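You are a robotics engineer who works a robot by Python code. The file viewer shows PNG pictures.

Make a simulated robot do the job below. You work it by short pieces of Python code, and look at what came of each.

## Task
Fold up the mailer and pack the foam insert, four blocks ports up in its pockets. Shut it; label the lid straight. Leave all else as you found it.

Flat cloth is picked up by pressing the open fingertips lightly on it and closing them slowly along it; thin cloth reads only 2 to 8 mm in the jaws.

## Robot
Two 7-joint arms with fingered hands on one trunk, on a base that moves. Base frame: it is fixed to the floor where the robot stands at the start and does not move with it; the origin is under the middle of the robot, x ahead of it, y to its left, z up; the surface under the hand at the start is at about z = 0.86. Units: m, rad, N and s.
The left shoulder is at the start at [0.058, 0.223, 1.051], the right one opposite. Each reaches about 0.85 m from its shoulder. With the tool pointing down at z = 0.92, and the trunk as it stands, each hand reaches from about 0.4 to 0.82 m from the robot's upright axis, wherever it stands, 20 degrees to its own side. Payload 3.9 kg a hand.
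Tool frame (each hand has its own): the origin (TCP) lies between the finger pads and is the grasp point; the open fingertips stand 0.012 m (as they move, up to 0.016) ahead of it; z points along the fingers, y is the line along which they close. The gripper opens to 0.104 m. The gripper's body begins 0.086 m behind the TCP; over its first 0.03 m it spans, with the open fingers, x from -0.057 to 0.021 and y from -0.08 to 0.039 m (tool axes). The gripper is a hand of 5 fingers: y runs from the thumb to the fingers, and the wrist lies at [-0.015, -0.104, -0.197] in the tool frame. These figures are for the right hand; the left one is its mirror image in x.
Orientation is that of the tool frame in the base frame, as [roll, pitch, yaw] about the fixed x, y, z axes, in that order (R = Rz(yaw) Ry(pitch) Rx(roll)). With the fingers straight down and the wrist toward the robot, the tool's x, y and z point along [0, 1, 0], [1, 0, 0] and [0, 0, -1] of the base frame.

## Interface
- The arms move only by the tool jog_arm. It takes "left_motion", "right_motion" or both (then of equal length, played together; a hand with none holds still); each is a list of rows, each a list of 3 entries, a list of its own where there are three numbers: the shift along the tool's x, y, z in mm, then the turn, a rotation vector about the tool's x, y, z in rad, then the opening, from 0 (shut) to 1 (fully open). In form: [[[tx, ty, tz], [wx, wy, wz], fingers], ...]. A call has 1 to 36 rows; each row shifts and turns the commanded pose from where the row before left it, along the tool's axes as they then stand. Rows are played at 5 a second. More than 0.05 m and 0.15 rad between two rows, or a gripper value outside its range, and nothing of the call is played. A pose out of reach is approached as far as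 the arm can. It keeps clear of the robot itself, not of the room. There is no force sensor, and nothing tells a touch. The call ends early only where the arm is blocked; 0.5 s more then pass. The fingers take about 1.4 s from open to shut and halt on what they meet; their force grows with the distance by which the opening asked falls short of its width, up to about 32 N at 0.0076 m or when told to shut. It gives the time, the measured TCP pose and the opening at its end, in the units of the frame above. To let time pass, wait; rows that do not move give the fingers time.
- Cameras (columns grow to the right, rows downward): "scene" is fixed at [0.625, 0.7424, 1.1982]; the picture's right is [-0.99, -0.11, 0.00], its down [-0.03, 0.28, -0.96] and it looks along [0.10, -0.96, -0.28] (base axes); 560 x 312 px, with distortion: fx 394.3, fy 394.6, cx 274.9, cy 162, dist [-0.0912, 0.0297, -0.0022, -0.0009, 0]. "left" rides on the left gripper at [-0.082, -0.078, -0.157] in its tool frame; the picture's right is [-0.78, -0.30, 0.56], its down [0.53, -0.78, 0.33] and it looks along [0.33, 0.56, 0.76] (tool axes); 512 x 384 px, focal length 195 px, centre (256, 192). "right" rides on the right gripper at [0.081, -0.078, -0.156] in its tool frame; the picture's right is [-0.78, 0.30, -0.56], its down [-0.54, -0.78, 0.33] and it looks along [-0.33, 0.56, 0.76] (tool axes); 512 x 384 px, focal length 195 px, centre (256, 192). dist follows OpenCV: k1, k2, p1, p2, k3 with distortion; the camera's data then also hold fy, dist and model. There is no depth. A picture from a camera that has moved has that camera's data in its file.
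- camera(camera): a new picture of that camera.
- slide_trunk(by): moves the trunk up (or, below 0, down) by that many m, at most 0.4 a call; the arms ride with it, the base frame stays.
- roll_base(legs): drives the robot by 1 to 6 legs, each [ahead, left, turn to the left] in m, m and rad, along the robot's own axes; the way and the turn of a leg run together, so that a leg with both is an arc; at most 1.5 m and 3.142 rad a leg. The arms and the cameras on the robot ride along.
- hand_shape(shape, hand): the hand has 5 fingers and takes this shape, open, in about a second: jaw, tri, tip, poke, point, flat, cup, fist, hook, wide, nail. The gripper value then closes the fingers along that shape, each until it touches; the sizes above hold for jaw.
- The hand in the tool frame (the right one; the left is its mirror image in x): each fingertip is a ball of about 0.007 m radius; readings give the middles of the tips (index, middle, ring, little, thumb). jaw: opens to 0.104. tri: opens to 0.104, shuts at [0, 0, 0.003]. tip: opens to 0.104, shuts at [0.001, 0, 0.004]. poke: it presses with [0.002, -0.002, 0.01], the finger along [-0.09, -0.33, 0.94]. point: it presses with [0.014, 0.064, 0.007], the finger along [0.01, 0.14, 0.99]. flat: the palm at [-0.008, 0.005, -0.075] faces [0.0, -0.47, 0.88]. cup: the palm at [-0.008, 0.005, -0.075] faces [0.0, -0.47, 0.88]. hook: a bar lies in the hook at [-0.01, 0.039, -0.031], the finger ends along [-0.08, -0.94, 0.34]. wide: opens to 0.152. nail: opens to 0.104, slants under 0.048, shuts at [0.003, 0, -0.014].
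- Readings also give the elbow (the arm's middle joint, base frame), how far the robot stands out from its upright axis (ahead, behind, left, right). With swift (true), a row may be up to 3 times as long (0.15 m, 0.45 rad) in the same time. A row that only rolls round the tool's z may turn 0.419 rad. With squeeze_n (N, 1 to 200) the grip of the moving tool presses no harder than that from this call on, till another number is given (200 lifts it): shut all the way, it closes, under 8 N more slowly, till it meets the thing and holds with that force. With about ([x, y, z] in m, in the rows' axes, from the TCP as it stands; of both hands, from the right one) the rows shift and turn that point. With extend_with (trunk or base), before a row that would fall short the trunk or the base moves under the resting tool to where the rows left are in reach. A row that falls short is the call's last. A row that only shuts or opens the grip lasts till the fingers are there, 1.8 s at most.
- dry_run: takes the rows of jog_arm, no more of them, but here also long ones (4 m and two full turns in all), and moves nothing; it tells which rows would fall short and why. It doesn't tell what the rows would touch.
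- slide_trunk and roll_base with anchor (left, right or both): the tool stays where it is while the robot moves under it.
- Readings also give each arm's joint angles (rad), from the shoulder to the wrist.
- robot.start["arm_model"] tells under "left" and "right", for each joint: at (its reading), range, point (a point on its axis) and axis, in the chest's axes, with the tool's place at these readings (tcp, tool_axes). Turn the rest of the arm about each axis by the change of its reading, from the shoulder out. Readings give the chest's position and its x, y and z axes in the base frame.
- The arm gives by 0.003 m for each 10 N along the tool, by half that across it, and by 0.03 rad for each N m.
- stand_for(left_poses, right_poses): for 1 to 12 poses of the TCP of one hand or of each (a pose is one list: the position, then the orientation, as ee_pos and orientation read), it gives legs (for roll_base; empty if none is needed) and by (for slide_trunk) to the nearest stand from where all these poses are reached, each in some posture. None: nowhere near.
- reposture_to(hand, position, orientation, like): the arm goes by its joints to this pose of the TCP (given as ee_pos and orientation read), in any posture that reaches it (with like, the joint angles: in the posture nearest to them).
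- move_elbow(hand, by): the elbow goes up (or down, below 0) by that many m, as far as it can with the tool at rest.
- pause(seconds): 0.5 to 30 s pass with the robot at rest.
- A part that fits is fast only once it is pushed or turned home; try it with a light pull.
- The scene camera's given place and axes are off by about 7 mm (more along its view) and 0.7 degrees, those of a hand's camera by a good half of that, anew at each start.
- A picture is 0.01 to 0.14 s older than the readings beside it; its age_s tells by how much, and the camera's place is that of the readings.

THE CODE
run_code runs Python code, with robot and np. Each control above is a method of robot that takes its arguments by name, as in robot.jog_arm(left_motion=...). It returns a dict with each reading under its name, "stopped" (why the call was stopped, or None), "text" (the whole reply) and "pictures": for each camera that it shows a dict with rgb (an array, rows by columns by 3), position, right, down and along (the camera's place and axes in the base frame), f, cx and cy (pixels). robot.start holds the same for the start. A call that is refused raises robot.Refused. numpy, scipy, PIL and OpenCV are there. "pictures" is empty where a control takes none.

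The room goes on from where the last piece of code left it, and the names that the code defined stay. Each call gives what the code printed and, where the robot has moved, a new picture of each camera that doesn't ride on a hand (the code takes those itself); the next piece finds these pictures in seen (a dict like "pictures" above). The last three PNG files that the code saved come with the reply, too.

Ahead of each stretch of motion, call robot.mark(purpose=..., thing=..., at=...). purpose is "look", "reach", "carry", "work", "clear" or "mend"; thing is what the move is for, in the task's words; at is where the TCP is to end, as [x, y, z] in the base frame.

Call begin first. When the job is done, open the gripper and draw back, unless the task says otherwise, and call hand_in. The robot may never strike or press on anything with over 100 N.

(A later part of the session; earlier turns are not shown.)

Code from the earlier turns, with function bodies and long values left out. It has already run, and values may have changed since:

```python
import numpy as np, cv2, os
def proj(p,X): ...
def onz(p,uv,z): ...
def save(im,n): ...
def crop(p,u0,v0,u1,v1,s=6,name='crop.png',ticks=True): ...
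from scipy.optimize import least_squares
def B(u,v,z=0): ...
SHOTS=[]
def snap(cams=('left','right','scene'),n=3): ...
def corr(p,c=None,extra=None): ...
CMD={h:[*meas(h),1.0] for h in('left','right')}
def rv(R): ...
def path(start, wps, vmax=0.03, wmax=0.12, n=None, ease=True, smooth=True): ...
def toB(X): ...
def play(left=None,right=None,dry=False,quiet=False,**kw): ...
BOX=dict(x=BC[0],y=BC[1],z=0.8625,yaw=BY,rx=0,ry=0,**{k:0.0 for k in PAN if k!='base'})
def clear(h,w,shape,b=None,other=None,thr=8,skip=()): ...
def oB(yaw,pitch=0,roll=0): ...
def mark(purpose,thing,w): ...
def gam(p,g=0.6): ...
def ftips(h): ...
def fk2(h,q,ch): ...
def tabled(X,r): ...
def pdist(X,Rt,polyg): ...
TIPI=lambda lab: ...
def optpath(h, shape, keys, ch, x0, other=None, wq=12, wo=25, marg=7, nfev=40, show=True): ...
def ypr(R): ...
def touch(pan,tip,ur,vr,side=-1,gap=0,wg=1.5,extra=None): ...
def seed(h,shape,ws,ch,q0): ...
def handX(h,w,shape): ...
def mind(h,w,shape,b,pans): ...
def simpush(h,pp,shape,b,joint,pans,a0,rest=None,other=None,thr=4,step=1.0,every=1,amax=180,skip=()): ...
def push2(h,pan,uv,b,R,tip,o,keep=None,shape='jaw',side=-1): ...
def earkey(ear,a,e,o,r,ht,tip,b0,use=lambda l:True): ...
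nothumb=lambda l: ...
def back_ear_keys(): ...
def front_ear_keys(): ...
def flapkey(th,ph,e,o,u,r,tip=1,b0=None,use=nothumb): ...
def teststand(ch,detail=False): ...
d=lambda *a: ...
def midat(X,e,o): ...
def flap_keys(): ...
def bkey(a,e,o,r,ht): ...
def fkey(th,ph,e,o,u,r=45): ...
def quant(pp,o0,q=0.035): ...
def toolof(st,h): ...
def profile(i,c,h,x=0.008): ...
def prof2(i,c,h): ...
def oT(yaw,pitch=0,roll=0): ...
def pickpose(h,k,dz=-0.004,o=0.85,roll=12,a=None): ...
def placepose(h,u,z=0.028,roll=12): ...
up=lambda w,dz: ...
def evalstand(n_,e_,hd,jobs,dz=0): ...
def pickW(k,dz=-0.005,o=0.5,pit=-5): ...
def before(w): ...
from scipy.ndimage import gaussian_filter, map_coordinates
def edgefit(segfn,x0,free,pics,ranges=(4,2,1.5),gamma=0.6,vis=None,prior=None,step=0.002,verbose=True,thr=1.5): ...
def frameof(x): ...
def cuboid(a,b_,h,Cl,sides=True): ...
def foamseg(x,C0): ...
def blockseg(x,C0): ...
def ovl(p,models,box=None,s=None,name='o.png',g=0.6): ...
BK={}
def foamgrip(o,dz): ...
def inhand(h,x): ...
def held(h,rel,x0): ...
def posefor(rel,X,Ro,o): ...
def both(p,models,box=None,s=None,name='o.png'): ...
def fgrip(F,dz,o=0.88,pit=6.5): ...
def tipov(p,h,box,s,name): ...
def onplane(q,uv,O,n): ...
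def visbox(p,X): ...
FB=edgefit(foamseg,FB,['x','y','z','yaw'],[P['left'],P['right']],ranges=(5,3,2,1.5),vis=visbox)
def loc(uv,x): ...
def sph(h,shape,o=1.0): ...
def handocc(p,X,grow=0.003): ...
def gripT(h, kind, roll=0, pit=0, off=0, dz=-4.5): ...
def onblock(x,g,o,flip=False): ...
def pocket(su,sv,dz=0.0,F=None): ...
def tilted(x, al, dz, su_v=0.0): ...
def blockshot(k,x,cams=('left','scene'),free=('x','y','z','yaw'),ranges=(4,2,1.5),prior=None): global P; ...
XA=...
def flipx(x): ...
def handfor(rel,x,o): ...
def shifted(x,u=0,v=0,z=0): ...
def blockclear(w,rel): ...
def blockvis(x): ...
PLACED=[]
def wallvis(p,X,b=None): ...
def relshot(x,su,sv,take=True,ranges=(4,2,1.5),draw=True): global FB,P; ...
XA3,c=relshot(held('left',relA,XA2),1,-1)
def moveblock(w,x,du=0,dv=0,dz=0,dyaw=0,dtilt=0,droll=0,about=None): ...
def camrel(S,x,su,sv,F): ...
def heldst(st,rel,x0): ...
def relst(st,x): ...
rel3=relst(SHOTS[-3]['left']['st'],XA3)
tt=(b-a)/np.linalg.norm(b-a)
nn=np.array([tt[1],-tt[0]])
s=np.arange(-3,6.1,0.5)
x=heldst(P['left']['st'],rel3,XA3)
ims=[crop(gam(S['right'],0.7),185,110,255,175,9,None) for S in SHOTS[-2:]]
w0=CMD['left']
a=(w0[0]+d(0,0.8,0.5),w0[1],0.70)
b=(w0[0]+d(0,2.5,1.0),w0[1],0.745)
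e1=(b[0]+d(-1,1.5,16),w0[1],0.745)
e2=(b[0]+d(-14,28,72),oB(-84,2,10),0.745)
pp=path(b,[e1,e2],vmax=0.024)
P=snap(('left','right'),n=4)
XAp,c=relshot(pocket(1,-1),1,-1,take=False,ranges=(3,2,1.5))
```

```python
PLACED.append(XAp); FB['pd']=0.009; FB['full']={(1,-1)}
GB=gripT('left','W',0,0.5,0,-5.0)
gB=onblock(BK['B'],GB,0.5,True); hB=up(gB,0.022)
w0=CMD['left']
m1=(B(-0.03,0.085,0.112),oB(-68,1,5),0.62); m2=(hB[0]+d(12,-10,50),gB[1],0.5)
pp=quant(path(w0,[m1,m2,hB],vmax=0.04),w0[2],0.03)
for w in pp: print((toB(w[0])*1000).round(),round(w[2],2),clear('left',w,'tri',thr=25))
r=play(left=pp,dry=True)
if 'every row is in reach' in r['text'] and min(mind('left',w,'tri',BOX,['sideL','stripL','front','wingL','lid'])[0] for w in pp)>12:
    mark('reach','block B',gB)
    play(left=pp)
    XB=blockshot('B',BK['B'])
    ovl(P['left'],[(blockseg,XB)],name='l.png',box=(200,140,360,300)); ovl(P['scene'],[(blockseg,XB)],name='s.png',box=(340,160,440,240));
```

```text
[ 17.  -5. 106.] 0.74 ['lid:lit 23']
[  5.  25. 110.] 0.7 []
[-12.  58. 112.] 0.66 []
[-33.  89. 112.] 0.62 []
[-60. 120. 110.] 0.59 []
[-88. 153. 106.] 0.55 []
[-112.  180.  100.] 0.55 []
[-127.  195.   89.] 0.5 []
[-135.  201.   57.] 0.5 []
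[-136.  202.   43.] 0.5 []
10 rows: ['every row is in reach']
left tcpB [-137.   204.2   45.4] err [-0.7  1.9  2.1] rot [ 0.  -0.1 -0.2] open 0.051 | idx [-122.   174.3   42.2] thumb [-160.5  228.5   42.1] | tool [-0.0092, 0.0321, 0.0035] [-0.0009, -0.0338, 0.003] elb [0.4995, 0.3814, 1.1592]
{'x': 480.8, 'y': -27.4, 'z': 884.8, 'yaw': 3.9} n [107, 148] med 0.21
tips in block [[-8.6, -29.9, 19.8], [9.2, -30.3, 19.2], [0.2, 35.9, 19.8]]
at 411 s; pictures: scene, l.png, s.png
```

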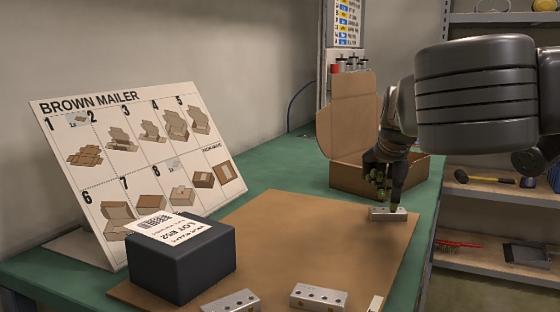

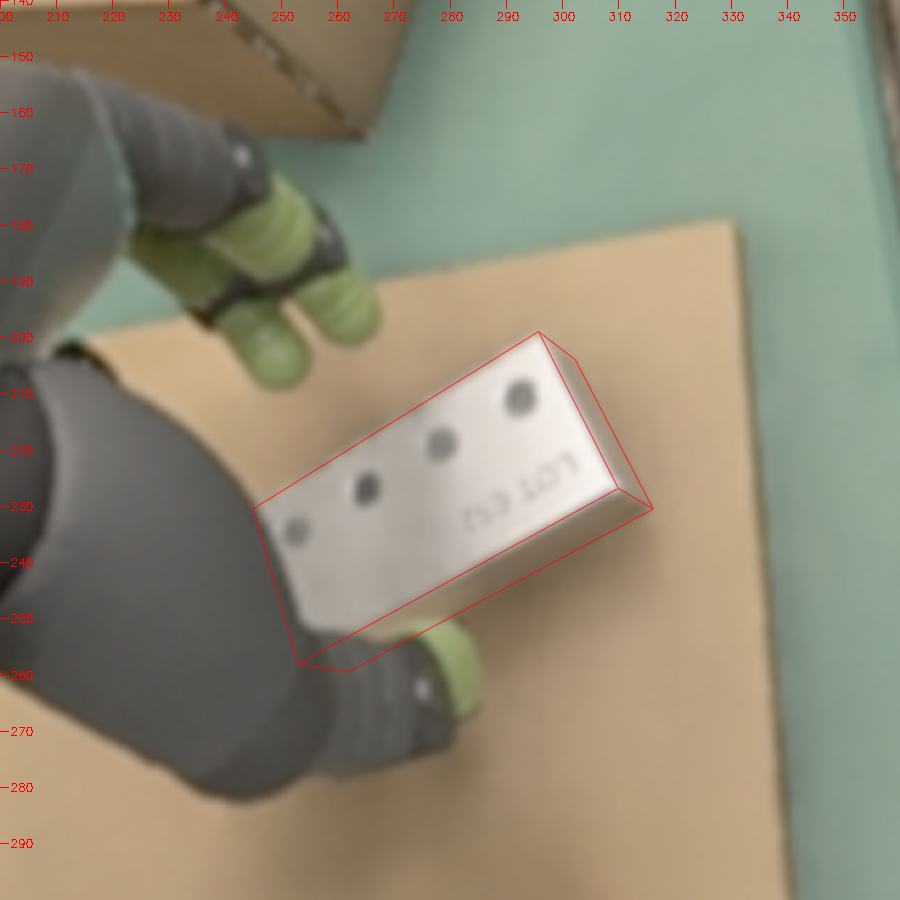

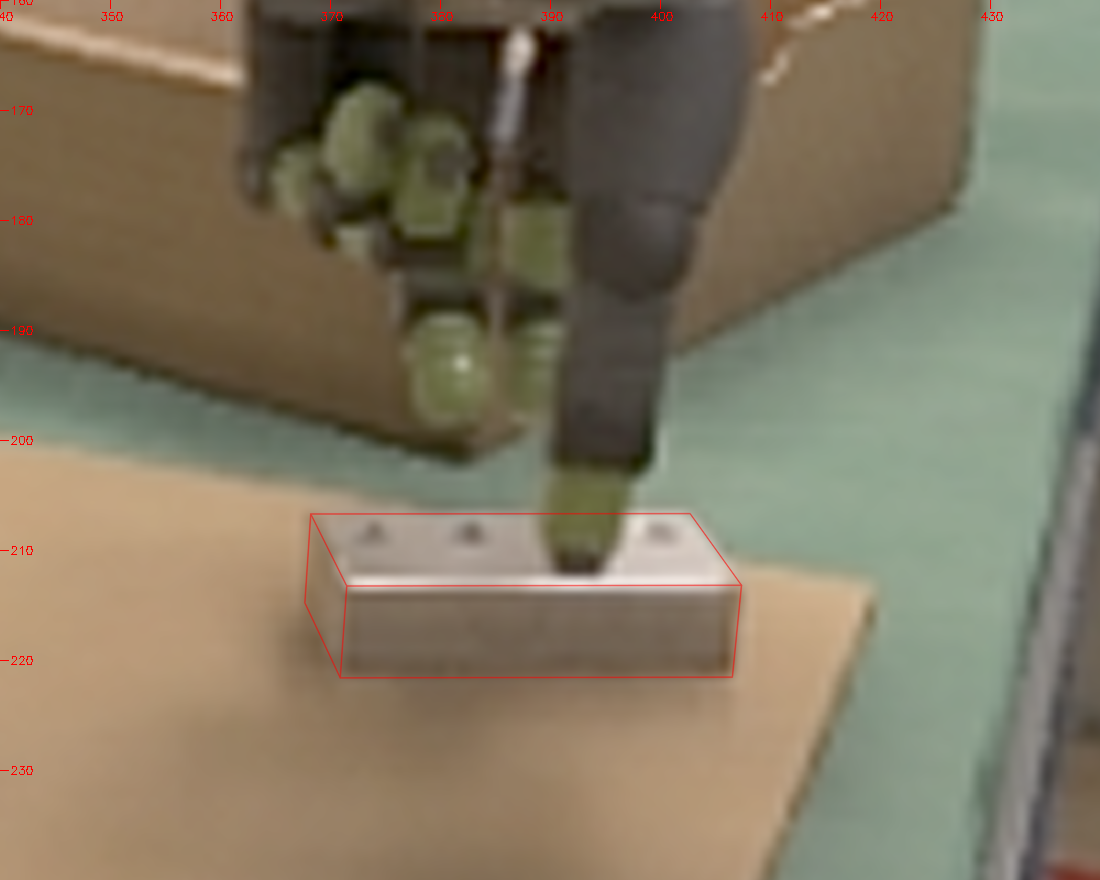

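```python
def pickup(X,shift,o0,o1,name,dest,lift=(5,-6,28),boxes=((200,140,360,300),None)):
    R_,t_=frameof(X); w0=CMD['left']
    g=(w0[0]+R_@np.array(shift)/1000,w0[1],o0)
    play(left=path(w0,[g],n=3,ease=False)+[(g[0],g[1],(o0+o1)/2),(g[0],g[1],o1),(g[0],g[1],o1)])
    X1=blockshot(name,X,free=('x','y','z','yaw','rx','ry'),prior={'rx':2,'ry':2})
    rel=inhand('left',X1); mark('carry',name,dest); w0=CMD['left']; l=np.array(lift,float)
    play(left=[up(w0,0.005),(w0[0]+d(*(l*[0.35,0.35,0.55])),w0[1],w0[2]),(w0[0]+d(*l),w0[1],w0[2])])
    e=held('left',rel,X1); print('expect',{k:round(float(v),4) for k,v in e.items() if k in('x','y','z','yaw','rx','ry')})
    X2=blockshot(name,e,free=('x','y','z','yaw','rx','ry'),prior={'rx':0.3,'ry':0.3})
    ovl(P['left'],[(blockseg,X2)],name='l.png',box=boxes[0]); uv=proj(corr(P['scene']),frameof(X2)[1])[0]; ovl(P['scene'],[(blockseg,X2)],name='s.png',box=(uv[0]-50,uv[1]-55,uv[0]+50,uv[1]+35))
    return X2
XB2=pickup(XB,(-0.2,-2.0,-24.0),0.5,0.265,'block B',onblock(pocket(-1,-1),GB,0.3,True),lift=(-2,0,30))
```

```text
left tcpB [-136.7  198.8   21.7] err [-1.6 -1.9  2.4] rot [ 0.  -0.2 -0.1] open 0.0302 | idx [-128.1  177.    17.8] thumb [-151.9  215.2   18.1] | tool [-0.0085, 0.0218, 0.0041] [-0.0001, -0.0224, 0.0034] elb [0.4982, 0.3757, 1.15]
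{'x': 479.5, 'y': -26.4, 'z': 886.3, 'yaw': 4.6, 'rx': 2.8, 'ry': -4.1} n [82, 136] med 0.4
tips in block [[-10.7, -25.0, -4.0], [6.3, -25.7, -4.4], [-1.5, 19.0, -6.5]]
left tcpB [-138.8  200.8   49.9] err [-1.7  0.1  0.6] rot [-0.1 -0.2 -0.2] open 0.0284 | idx [-130.5  178.1   46.1] thumb [-154.   217.2   46.3] | tool [-0.0092, 0.0223, 0.004] [-0.0001, -0.0224, 0.0034] elb [0.4986, 0.3799, 1.1613]
expect {'x': 0.4791, 'y': -0.0235, 'z': 0.9145, 'yaw': 4.4694, 'rx': 2.6539, 'ry': -4.1294}
{'x': 477.0, 'y': -26.9, 'z': 911.2, 'yaw': 4.6, 'rx': 1.9, 'ry': -1.5} n [95, 132] med 0.27
tips in block [[-8.8, -22.1, -1.6], [9.7, -21.9, -2.0], [1.2, 22.4, -3.3]]
at 415 s; pictures: scene, l.png, s.png
```

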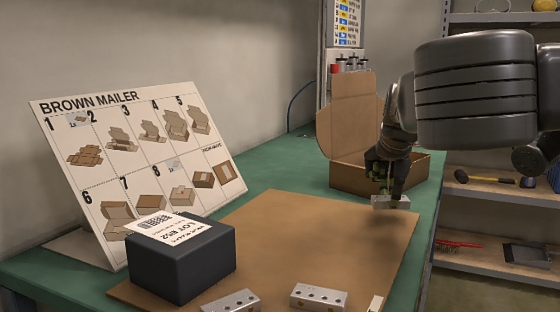

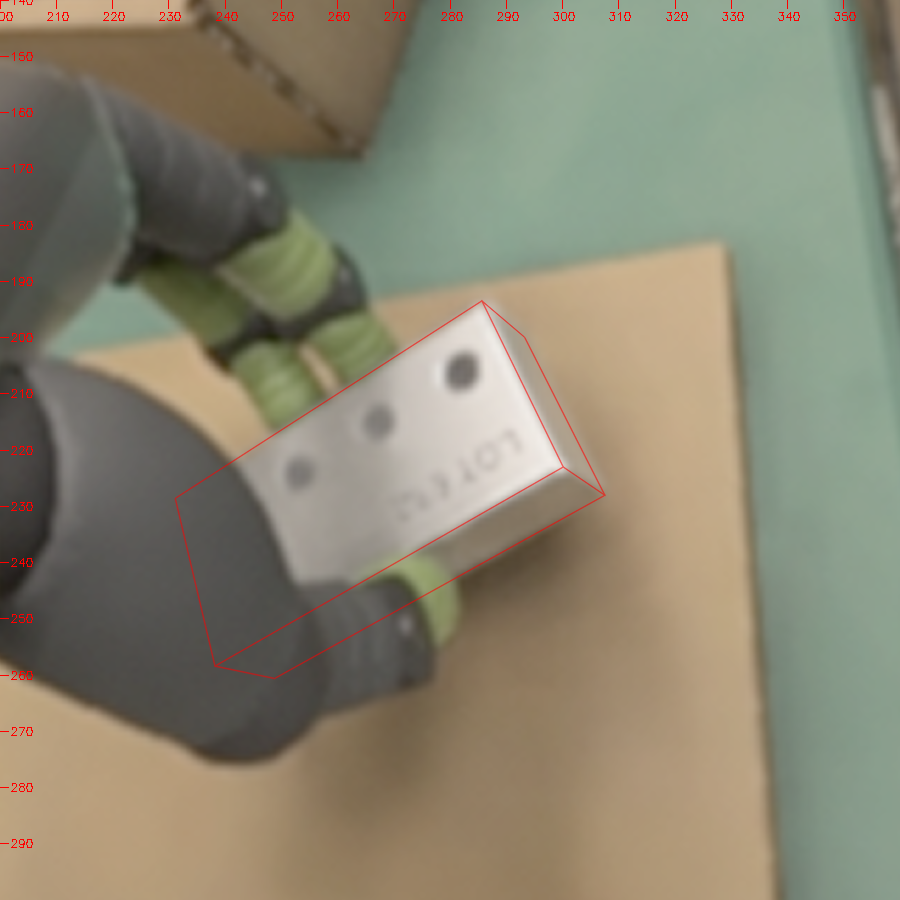

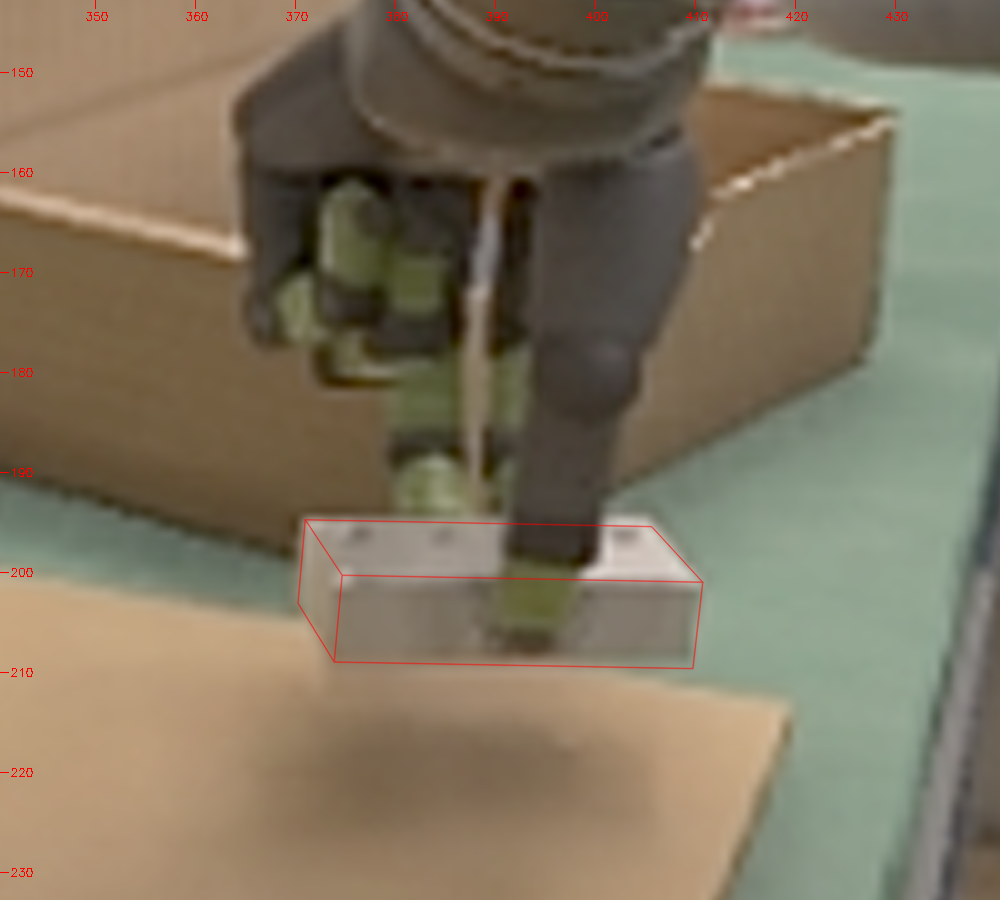

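```python
ims=[crop(gam(S['left'],0.8),230,180,320,270,7,None) for S in SHOTS[-2:]]; save(np.hstack(ims),'c.png')
xb=dict(XB2); xb.update(rx=0.5,ry=0.,z=XB2['z']+0.001,yaw=4.3)
relB=inhand('left',xb)   # block +x is on the hand's left: the box's left when the hand points at the lid
o=CMD['left'][2]; w0=CMD['left']
xh=shifted(pocket(-1,-1),0.5,0,14)
hov=handfor(relB,xh,o); print(ypr(hov[1]))
m1=(B(-0.115,0.175,0.104),oB(-38,0.5),o); m2=(B(-0.05,0.04,0.112),oB(-10,0.5),o); m3=(hov[0]+d(3,8,48),hov[1],o)
pp=path(w0,[m1,m2,m3,hov],vmax=0.034,wmax=0.12)
fine=path(w0,[m1,m2,m3,hov],n=60)
print('block',min(blockclear(w,relB) for w in fine),'hand',min(mind('left',(w[0],w[1],0.3),'tri',BOX,['inR','stripR','lid','back','wingL','front','inL','stripL'])[:2] for w in fine))
print([clear('left',w,'tri',other=('right',CMD['right'],'jaw'),thr=0) for w in pp[-4:]])
r=play(left=pp,dry=True)
```

```text
[-0.43281075  1.10686744  0.17890505]
block (22.0, 'stripL') hand (np.float64(8.706959033767001), 'front:th')
[[], [], [], []]
13 rows: ['every row is in reach']
at 415 s; pictures: scene, c.png
```

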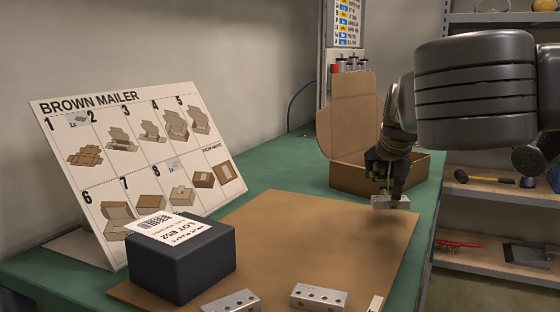

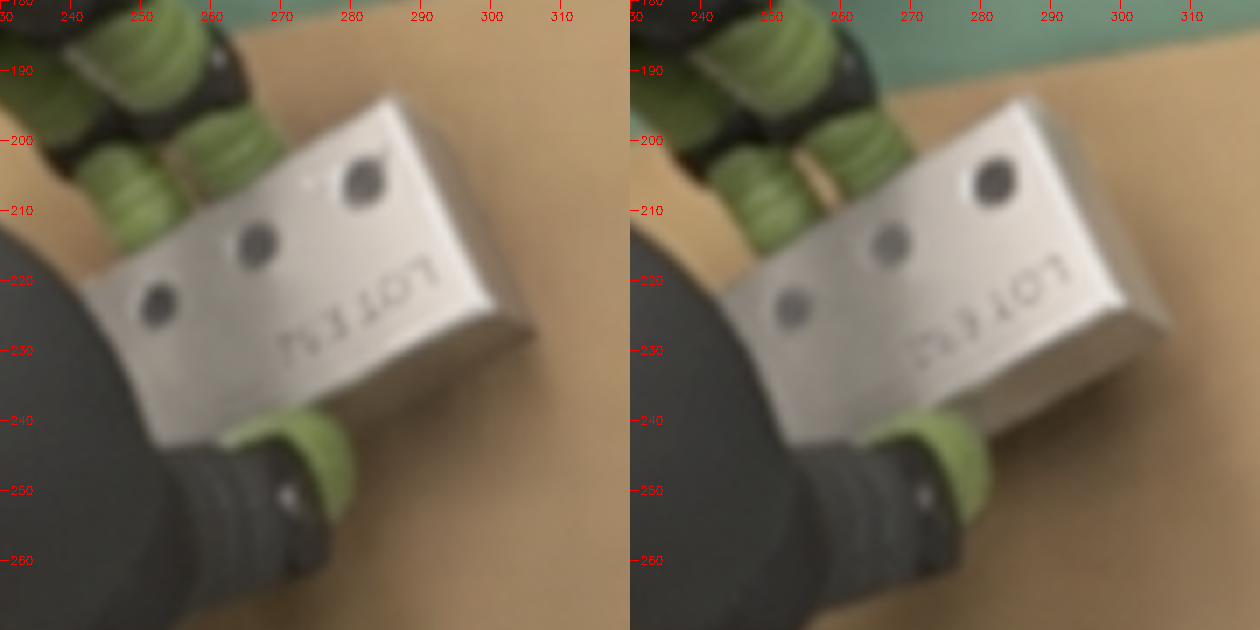

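```python
play(left=pp)
XB3,c=relshot(held('left',relB,xb),-1,-1)
```

```text
left tcpB [-25.7 -47.4  47.7] err [0.5 0.2 1.8] rot [ 0.2  0.1 -0.1] open 0.0255 | idx [ -7.8 -56.3  44.9] thumb [-41.2 -46.7  45.4] | tool [-0.0088, 0.0179, 0.003] [0.0005, -0.0156, 0.0021] elb [0.4212, 0.0821, 1.1284]
{'x': 409.5, 'y': -293.0, 'z': 910.5, 'yaw': 53.8, 'rx': 0.3, 'ry': -5.3} n [85] med 0.32
{'x': 465.5, 'y': -272.8, 'z': 883.6, 'yaw': -38.9} n [455, 69] med 0.26
bottom corners in pocket (u,v,z) [[-16.7, 35.1, 12.4], [17.2, 36.7, 12.2], [-13.4, -36.0, 5.8], [20.5, -34.4, 5.6]] centre [1.9 0.3 9. ] dyaw 2.7 | foam in box [ 6.5  1.8 21.1] 0.2
  left alone [1.9 0.4 9. ] 2.7
Traceback (most recent call last):
  File "code227", line 2, in <module>
    XB3,c=relshot(held('left',relB,xb),-1,-1)
          ~~~~~~~^^^^^^^^^^^^^^^^^^^^^^^^^^^^
  File "code216", line 30, in relshot
    x1=edgefit(blockseg,x,['x','y','yaw'],[p],ranges=(1.5,),gamma=1,vis=wallvis,verbose=False); F1_=edgefit(foamseg,FB,['x','y','yaw'],[p],ranges=(1.5,),vis=fv,verbose=False)
  File "code183", line 43, in edgefit
    s_=least_squares(f,np.zeros(len(free)),loss='cauchy',f_scale=max(0.35,rg/4),diff_step=None,max_nfev=20); x=mk(s_.x)
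  File "code183", line 42, in f
    return np.concatenate(out)
           ~~~~~~~~~~~~~~^^^^^
ValueError: need at least one array to concatenate
at 419 s; pictures: scene
```

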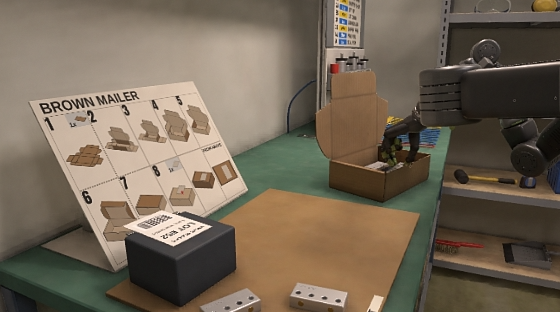

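```python
crop(gam(P['left'],0.65),215,160,345,285,8,'l.png'); crop(gam(P['right'],0.7),60,20,300,230,4.5,'r.png')
ims=[crop(gam(S['left'],0.8),230,180,320,270,7,None) for S in SHOTS[-2:]]; save(np.hstack(ims),'c.png')
```

```text
at 419 s; pictures: l.png, r.png, c.png
```

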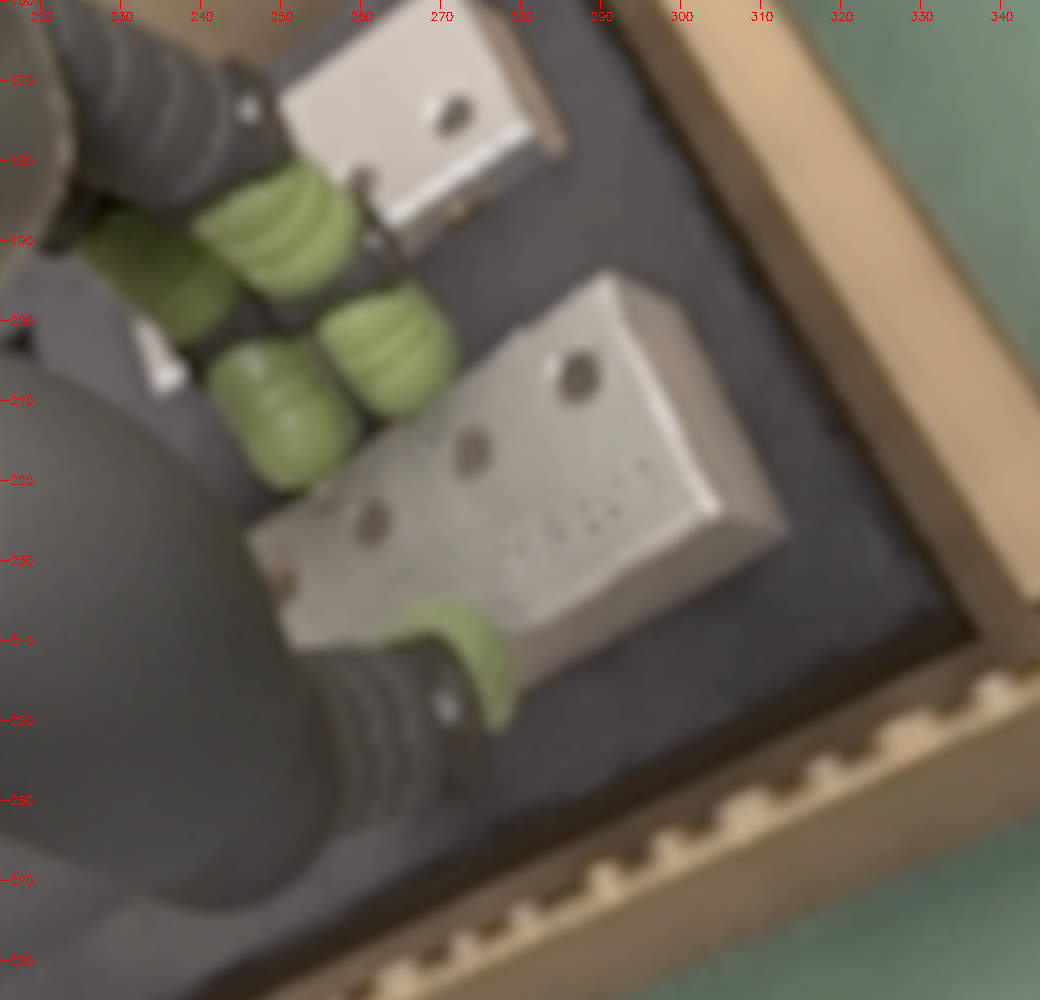

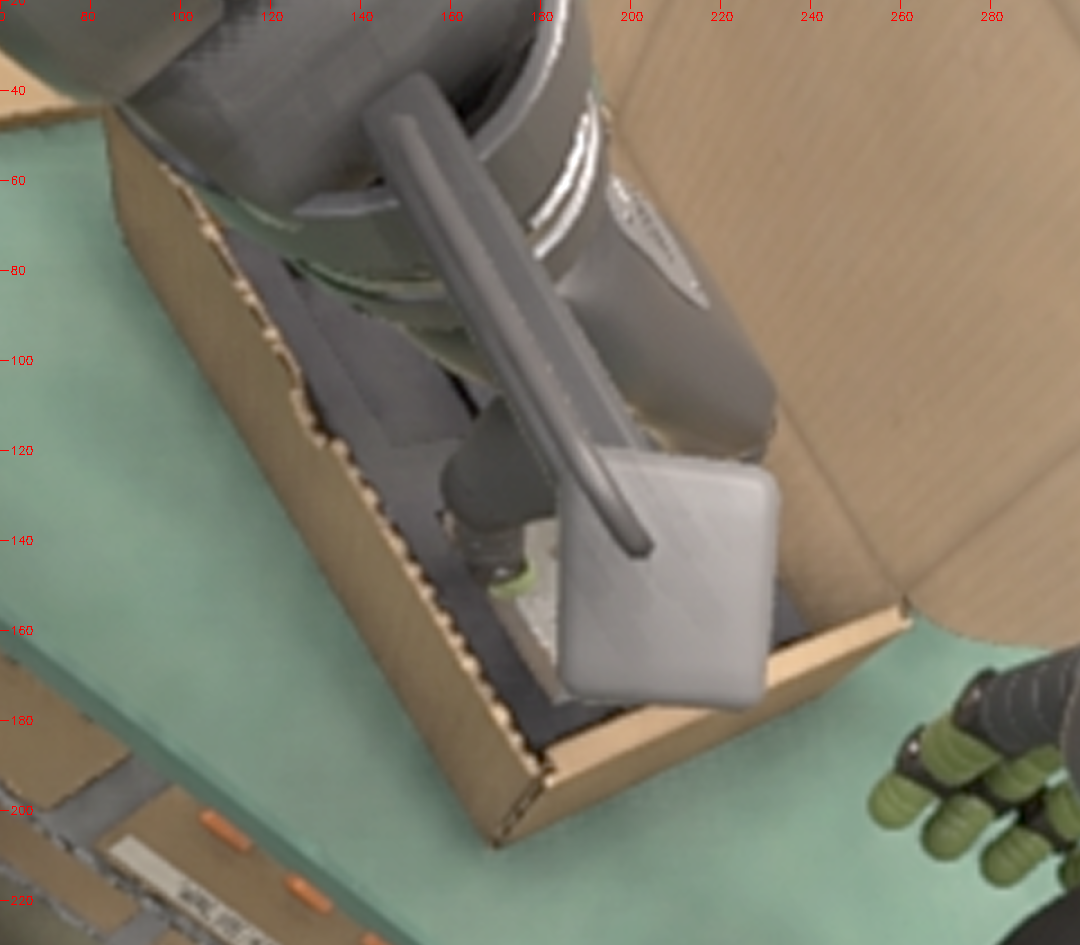

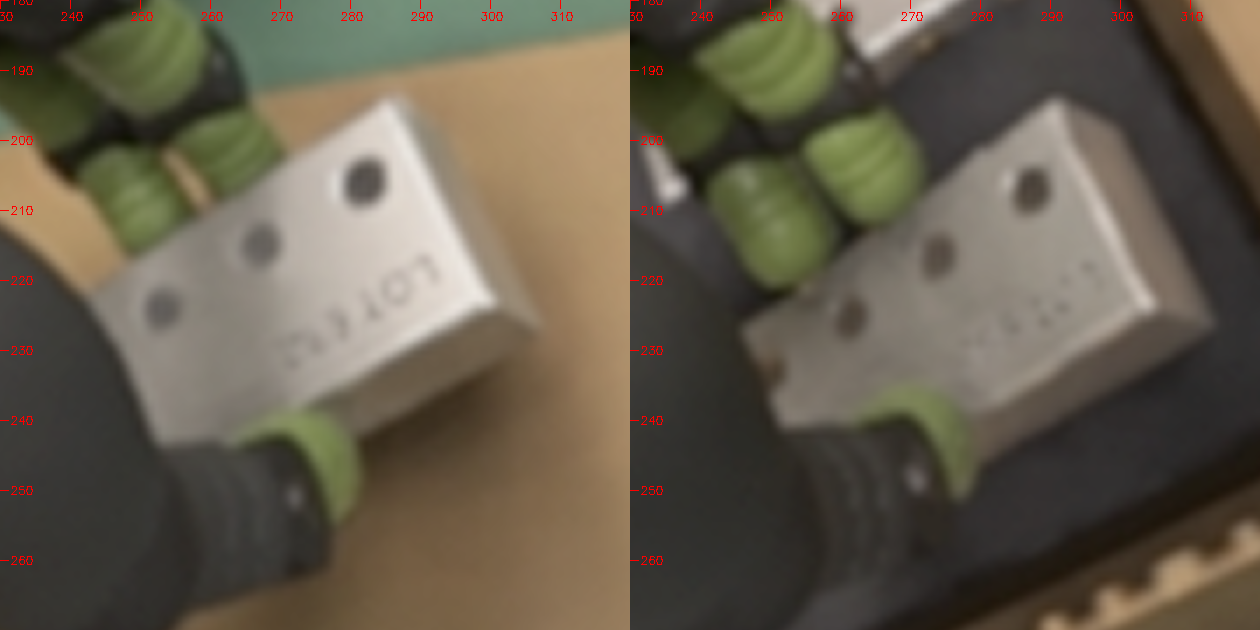

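```python
def holeuv(p,guess,r=4):
    im=gaussian_filter(p['rgb'].astype(float).mean(2),0.5); out=[]
    for g in guess:
        g=np.array(g,float)
        for _ in range(4):
            Y,X=np.mgrid[int(round(g[1]))-r:int(round(g[1]))+r+1,int(round(g[0]))-r:int(round(g[0]))+r+1]; v=im[Y,X]; dd=np.hypot(X-g[0],Y-g[1])
            bg=np.median(v[(dd>r-0.8)&(dd<r+0.6)]); w_=np.clip(bg-v-0.25*(bg-v.min()),0,None)*(dd<r-0.3); g=np.array([(X*w_).sum(),(Y*w_).sum()])/w_.sum()
        out.append(g)
    return np.array(out)
SA=[s for s in SHOTS if abs(s[list(s)[0]].get('st',{}).get('time',0)-393)<0.6][0]; SB=[s for s in SHOTS if abs(s[list(s)[0]].get('st',{}).get('time',0)-411)<0.6][0]
for S,X,g in((SA,XA,[(268,205),(273,218.5),(279,233),(285.5,250)]),(SB,XB,[(252.5,234.5),(265,227),(278.5,219),(292.5,211)])):
    uv=holeuv(S['left'],g); R,t=frameof(X); print(((onz(corr(S['left']),uv,t[2])-t)@R*1000).round(1).tolist())
uvB=holeuv(P['left'],[(261.5,225.5),(274,216.5),(287,207)]); print(uvB)
```

```text
[[27.3, -6.6, 0.0], [9.0, -6.3, 0.0], [-8.9, -6.5, 0.0], [-27.0, -6.6, 0.0]]
[[27.5, -7.1, 0.0], [9.0, -7.2, 0.0], [-8.5, -7.2, 0.0], [-26.9, -7.1, 0.0]]
[[261.46918158 225.36091445]
 [273.91707364 216.46029995]
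 [287.38101639 207.19586   ]]
at 419 s; pictures: none, as the robot has not moved
```

```python
def pnp(obs,x0,free=('x','y','z','yaw','rx','ry')):
    sc=np.array([0.001 if k in 'xyz' else 1 for k in free])
    def mk(z): c=dict(x0); c.update({k:x0[k]+v for k,v in zip(free,z*sc)}); return c
    def f(z):
        R,t=frameof(mk(z)); return np.concatenate([(proj(corr(p),t+R@(np.array(L)/1000.))[0]-uv)*w for p,L,uv,w in obs])
    s=least_squares(f,np.zeros(len(free))); x=mk(s.x); print({k:round(float(x[k]*(1000 if k in 'xyz' else 1)),1) for k in free},'res',s.fun.round(1).tolist()); return x
def corners(x,su,sv,F=None):
    F=F or FB; R,t=frameof(F); Rb,tb=frameof(x); return np.array([(tb+Rb@[a*x['a'],b*x['b'],-x['h']]-t)@R for a in(1,-1) for b in(1,-1)])*1000-[su*F['pu']*1000,sv*F['pv']*1000,0]
pl=P['left']
obs=[(pl,(9,-6.8,0),uvB[0],3),(pl,(-9,-6.8,0),uvB[1],3),(pl,(-27,-6.8,0),uvB[2],3),(pl,(-35.7,-17,0),(291.3,193.8),1),(pl,(-35.7,17,0),(304.8,224),1),(pl,(35.7,-17,0),(245.6,227.3),1),(pl,(-35.7,17,-18),(313.3,225.7),0.3)]
XB4=pnp(obs,shifted(pocket(-1,-1),0,0,8))
fv=lambda p,X: np.all([wallvis(p,X)]+[blockvis(b)(p,X) for b in PLACED+[XB4]],0)
FB=edgefit(foamseg,FB,['x','y','z','yaw'],[pl],ranges=(3,2,1.5),vis=fv)
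print(corners(XB4,-1,-1).round(1).tolist())
XB5=edgefit(blockseg,XB4,['x','y','z','yaw','rx','ry'],[pl,P['right']],ranges=(2,1.5),gamma=1,vis=wallvis,prior={'z':0.5,'ry':0.5,'rx':0.5})
print(corners(XB5,-1,-1).round(1).tolist())
R_,t_=frameof(XB5); print('tips',((ftips('left')[[0,1,4]]-t_)@R_*1000).round(1).tolist())
ovl(pl,[(blockseg,XB5),(foamseg,FB)],name='l.png',box=(215,160,345,285)); ovl(P['right'],[(blockseg,XB5),(foamseg,FB)],name='r.png',box=(135,110,215,190));
```

```text
{'x': 404.8, 'y': -292.4, 'z': 900.8, 'yaw': 48.4, 'rx': 2.2, 'ry': 10.9} res [0.8, -0.6, 0.2, 0.3, 0.1, -0.3, -0.5, -0.2, -1.1, 0.7, -1.9, 1.1, 0.4, 0.7]
{'x': 465.5, 'y': -272.8, 'z': 883.6, 'yaw': -38.8} n [435] med 0.24
[[-18.2, 28.8, -6.6], [15.7, 26.9, -7.9], [-21.5, -41.2, 6.9], [12.4, -43.1, 5.6]]
{'x': 407.9, 'y': -292.7, 'z': 895.1, 'yaw': 49.5, 'rx': -1.8, 'ry': 8.3} n [93] med 0.18
[[-14.8, 31.1, -12.0], [19.1, 30.2, -11.0], [-16.9, -39.5, -1.8], [17.0, -40.4, -0.7]]
tips [[-7.7, -18.3, 10.8], [10.1, -17.8, 13.7], [0.9, 15.3, 13.5]]
at 419 s; pictures: l.png, r.png
```

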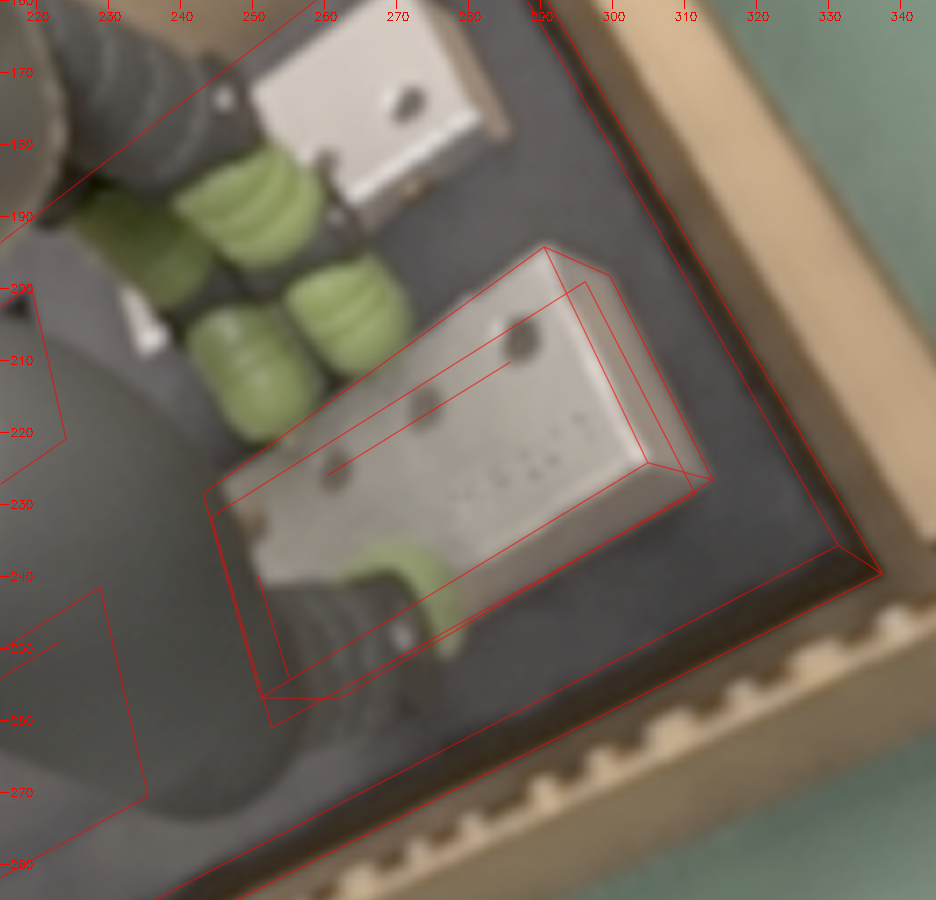

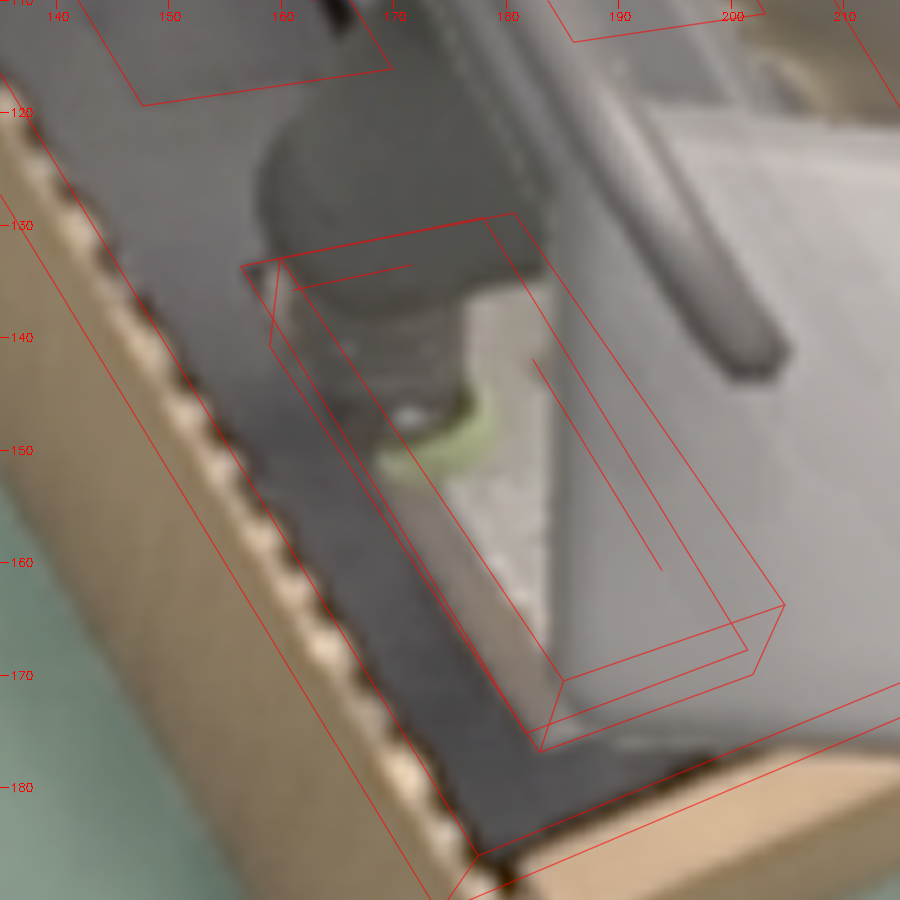

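```python
def lying(z):
    x=tilted(pocket(-1,-1,-0.001),z[3],0.0); x=shifted(x,z[0],z[1],0); x['yaw']+=z[2]; return x
def f(z):
    x=lying(z); R,t=frameof(x); c=corners(x,-1,-1)
    zr=c[:2,2].mean()+(c[2:,2].mean()-c[:2,2].mean())*(c[:2,1].mean()+36.9)/(c[:2,1].mean()-c[2:,1].mean())
    return np.r_[np.concatenate([(proj(corr(p),t+R@(np.array(L)/1000.))[0]-uv)*w for p,L,uv,w in obs]),3*zr]
s=least_squares(f,[0,-3,0,7.]); XB6=lying(s.x); print(s.x.round(1),s.fun.round(1)); print(corners(XB6,-1,-1).round(1).tolist())
R_,t_=frameof(XB6); print('tips',((ftips('left')[[0,1,4]]-t_)@R_*1000).round(1).tolist(),(toB(ftips('left')[[0,1,4]])*1000).round(1).tolist(),toB(t_)*1000)
```

```text
[-0.2 -5.2 -1.5  7.7] [ 0.1 -0.8  0.3  0.1  0.6 -0.  -0.7  0.2 -0.1  0.1 -3.   1.3  0.2  0.4
  0.4]
[[-16.3, 30.9, -9.0], [17.7, 30.0, -9.0], [-18.2, -39.8, 0.6], [15.8, -40.7, 0.6]]
tips [[-6.8, -18.8, 9.4], [11.0, -18.2, 12.0], [1.9, 14.9, 11.0]] [[-7.8, -56.3, 44.9], [-7.9, -38.3, 45.2], [-41.2, -46.7, 45.4]] [-26.43883293 -50.37263479  34.75282531]
at 419 s; pictures: none, as the robot has not moved
```

```python
w0=CMD['left']; R0=w0[1]
mark('mend','block B',w0[0]+d(0,2,-14.5))
a=(w0[0]+d(-0.5,-1.5,-1),R0,0.36); b=(w0[0]+d(-0.9,-3,-7),R0,0.42); c=(w0[0]+d(-1.2,-3,-14.6),R0,0.42); e=(c[0],R0,0.285)
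play(left=[a,b,c,c,e,e])
P=snap(('left',),n=3); crop(gam(P['left'],0.65),215,160,345,285,8,'l.png')
print((toB(ftips('left')[[0,1,4]])*1000).round(1).tolist())
```

```text
left tcpB [-27.7 -50.9  33.8] err [-0.4 -0.3  2.5] rot [ 0.   0.2 -0. ] open 0.0326 | idx [ -4.6 -60.   30.3] thumb [-54.4 -50.5  30. ] | tool [-0.009, 0.0232, 0.0039] [0.0001, -0.0267, 0.0034] elb [0.4151, 0.0818, 1.119]
[[-4.6, -60.0, 30.3], [-4.9, -42.4, 32.5], [-54.4, -50.5, 30.0]]
at 421 s; pictures: scene, l.png
```

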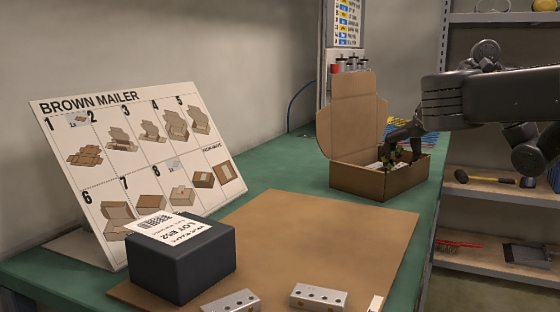

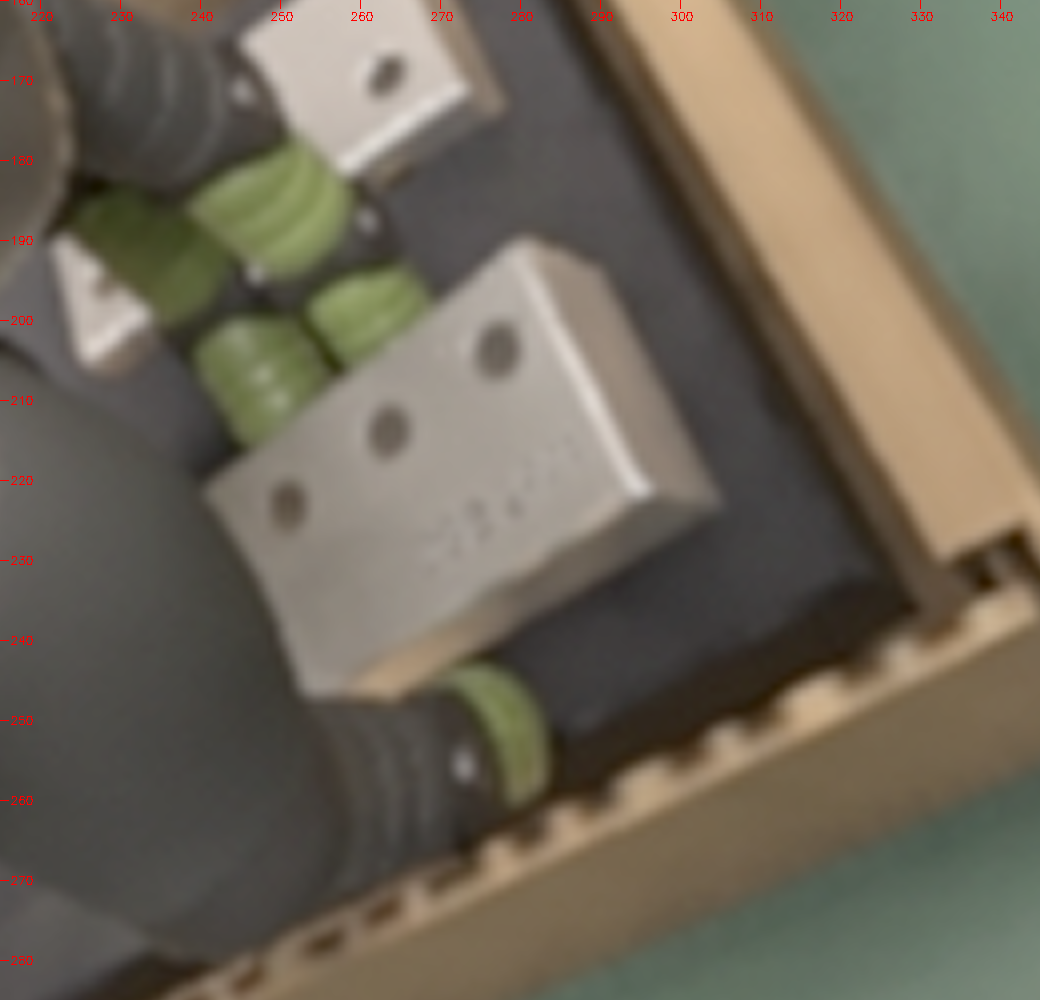

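```python
w0=CMD['left']
e=(w0[0]+d(0.7,0,1.8),R0,0.25)
play(left=[e,e])
P=snap(('left',),n=3); crop(gam(P['left'],0.65),215,160,345,285,8,'l.png')
print((toB(ftips('left')[[0,1,4]])*1000).round(1).tolist())
```

```text
left tcpB [-27.3 -50.9  34.1] err [-0.7 -0.3  1. ] rot [ 0.1  0.3 -0. ] open 0.0315 | idx [ -4.2 -60.3  29.9] thumb [-55.7 -50.9  30.4] | tool [-0.0092, 0.0231, 0.0045] [-0.0002, -0.0284, 0.0033] elb [0.4151, 0.0818, 1.119]
[[-4.2, -60.3, 29.9], [-4.2, -41.1, 31.4], [-55.7, -50.9, 30.4]]
at 422 s; pictures: scene, l.png
```

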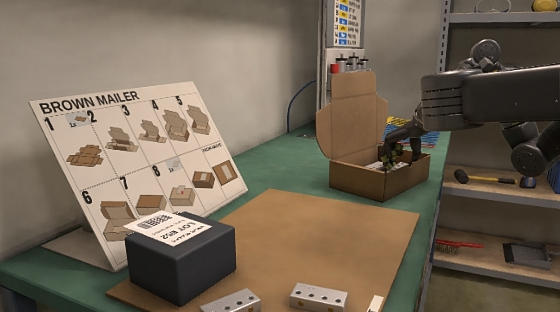

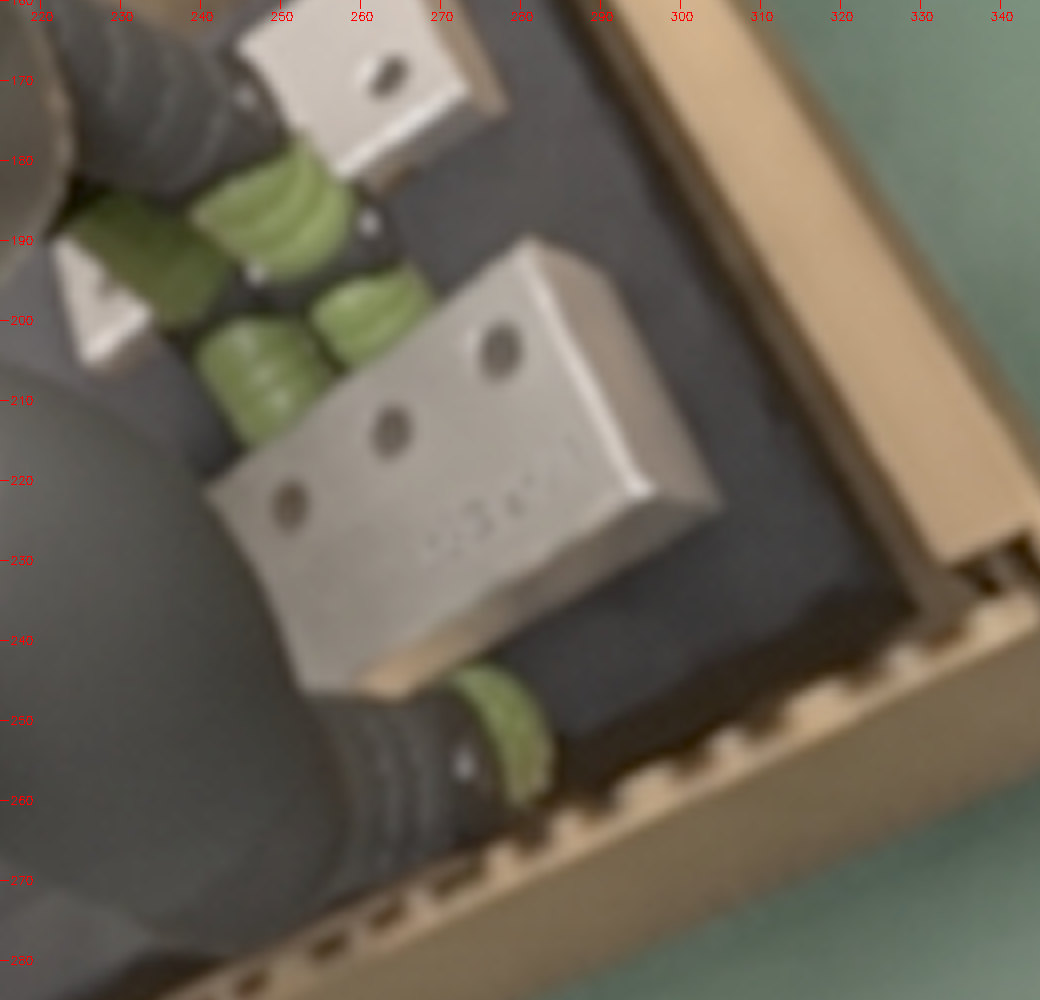

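```python
w0=CMD['left']
a=(w0[0],R0,0.40); b=(w0[0]+d(0.3,-5,2.6),R0,0.40); c=(w0[0]+d(0.6,-14,3.2),R0,0.40); e=(c[0],R0,0.28)
r=play(left=[a,a,b,c,c,e,e],dry=True)
if 'every row is in reach' in r['text']:
    play(left=[a,a,b,c,c,e,e])
    P=snap(('left',),n=3); crop(gam(P['left'],0.65),205,160,335,285,8,'l.png')
    print((toB(ftips('left')[[0,1,4]])*1000).round(1).tolist())
```

```text
7 rows: ['every row is in reach']
left tcpB [-25.1 -62.6  34.2] err [ 0.9  1.9 -2.1] rot [ 0.   0.1 -0.2] open 0.0301 | idx [ -2.  -72.1  30.1] thumb [-46.6 -62.3  29.9] | tool [-0.0092, 0.0231, 0.0045] [0.0001, -0.0215, 0.0039] elb [0.4078, 0.0685, 1.1201]
[[-2.0, -72.1, 30.1], [-2.4, -53.6, 30.7], [-46.6, -62.3, 29.9]]
at 425 s; pictures: scene, l.png
```

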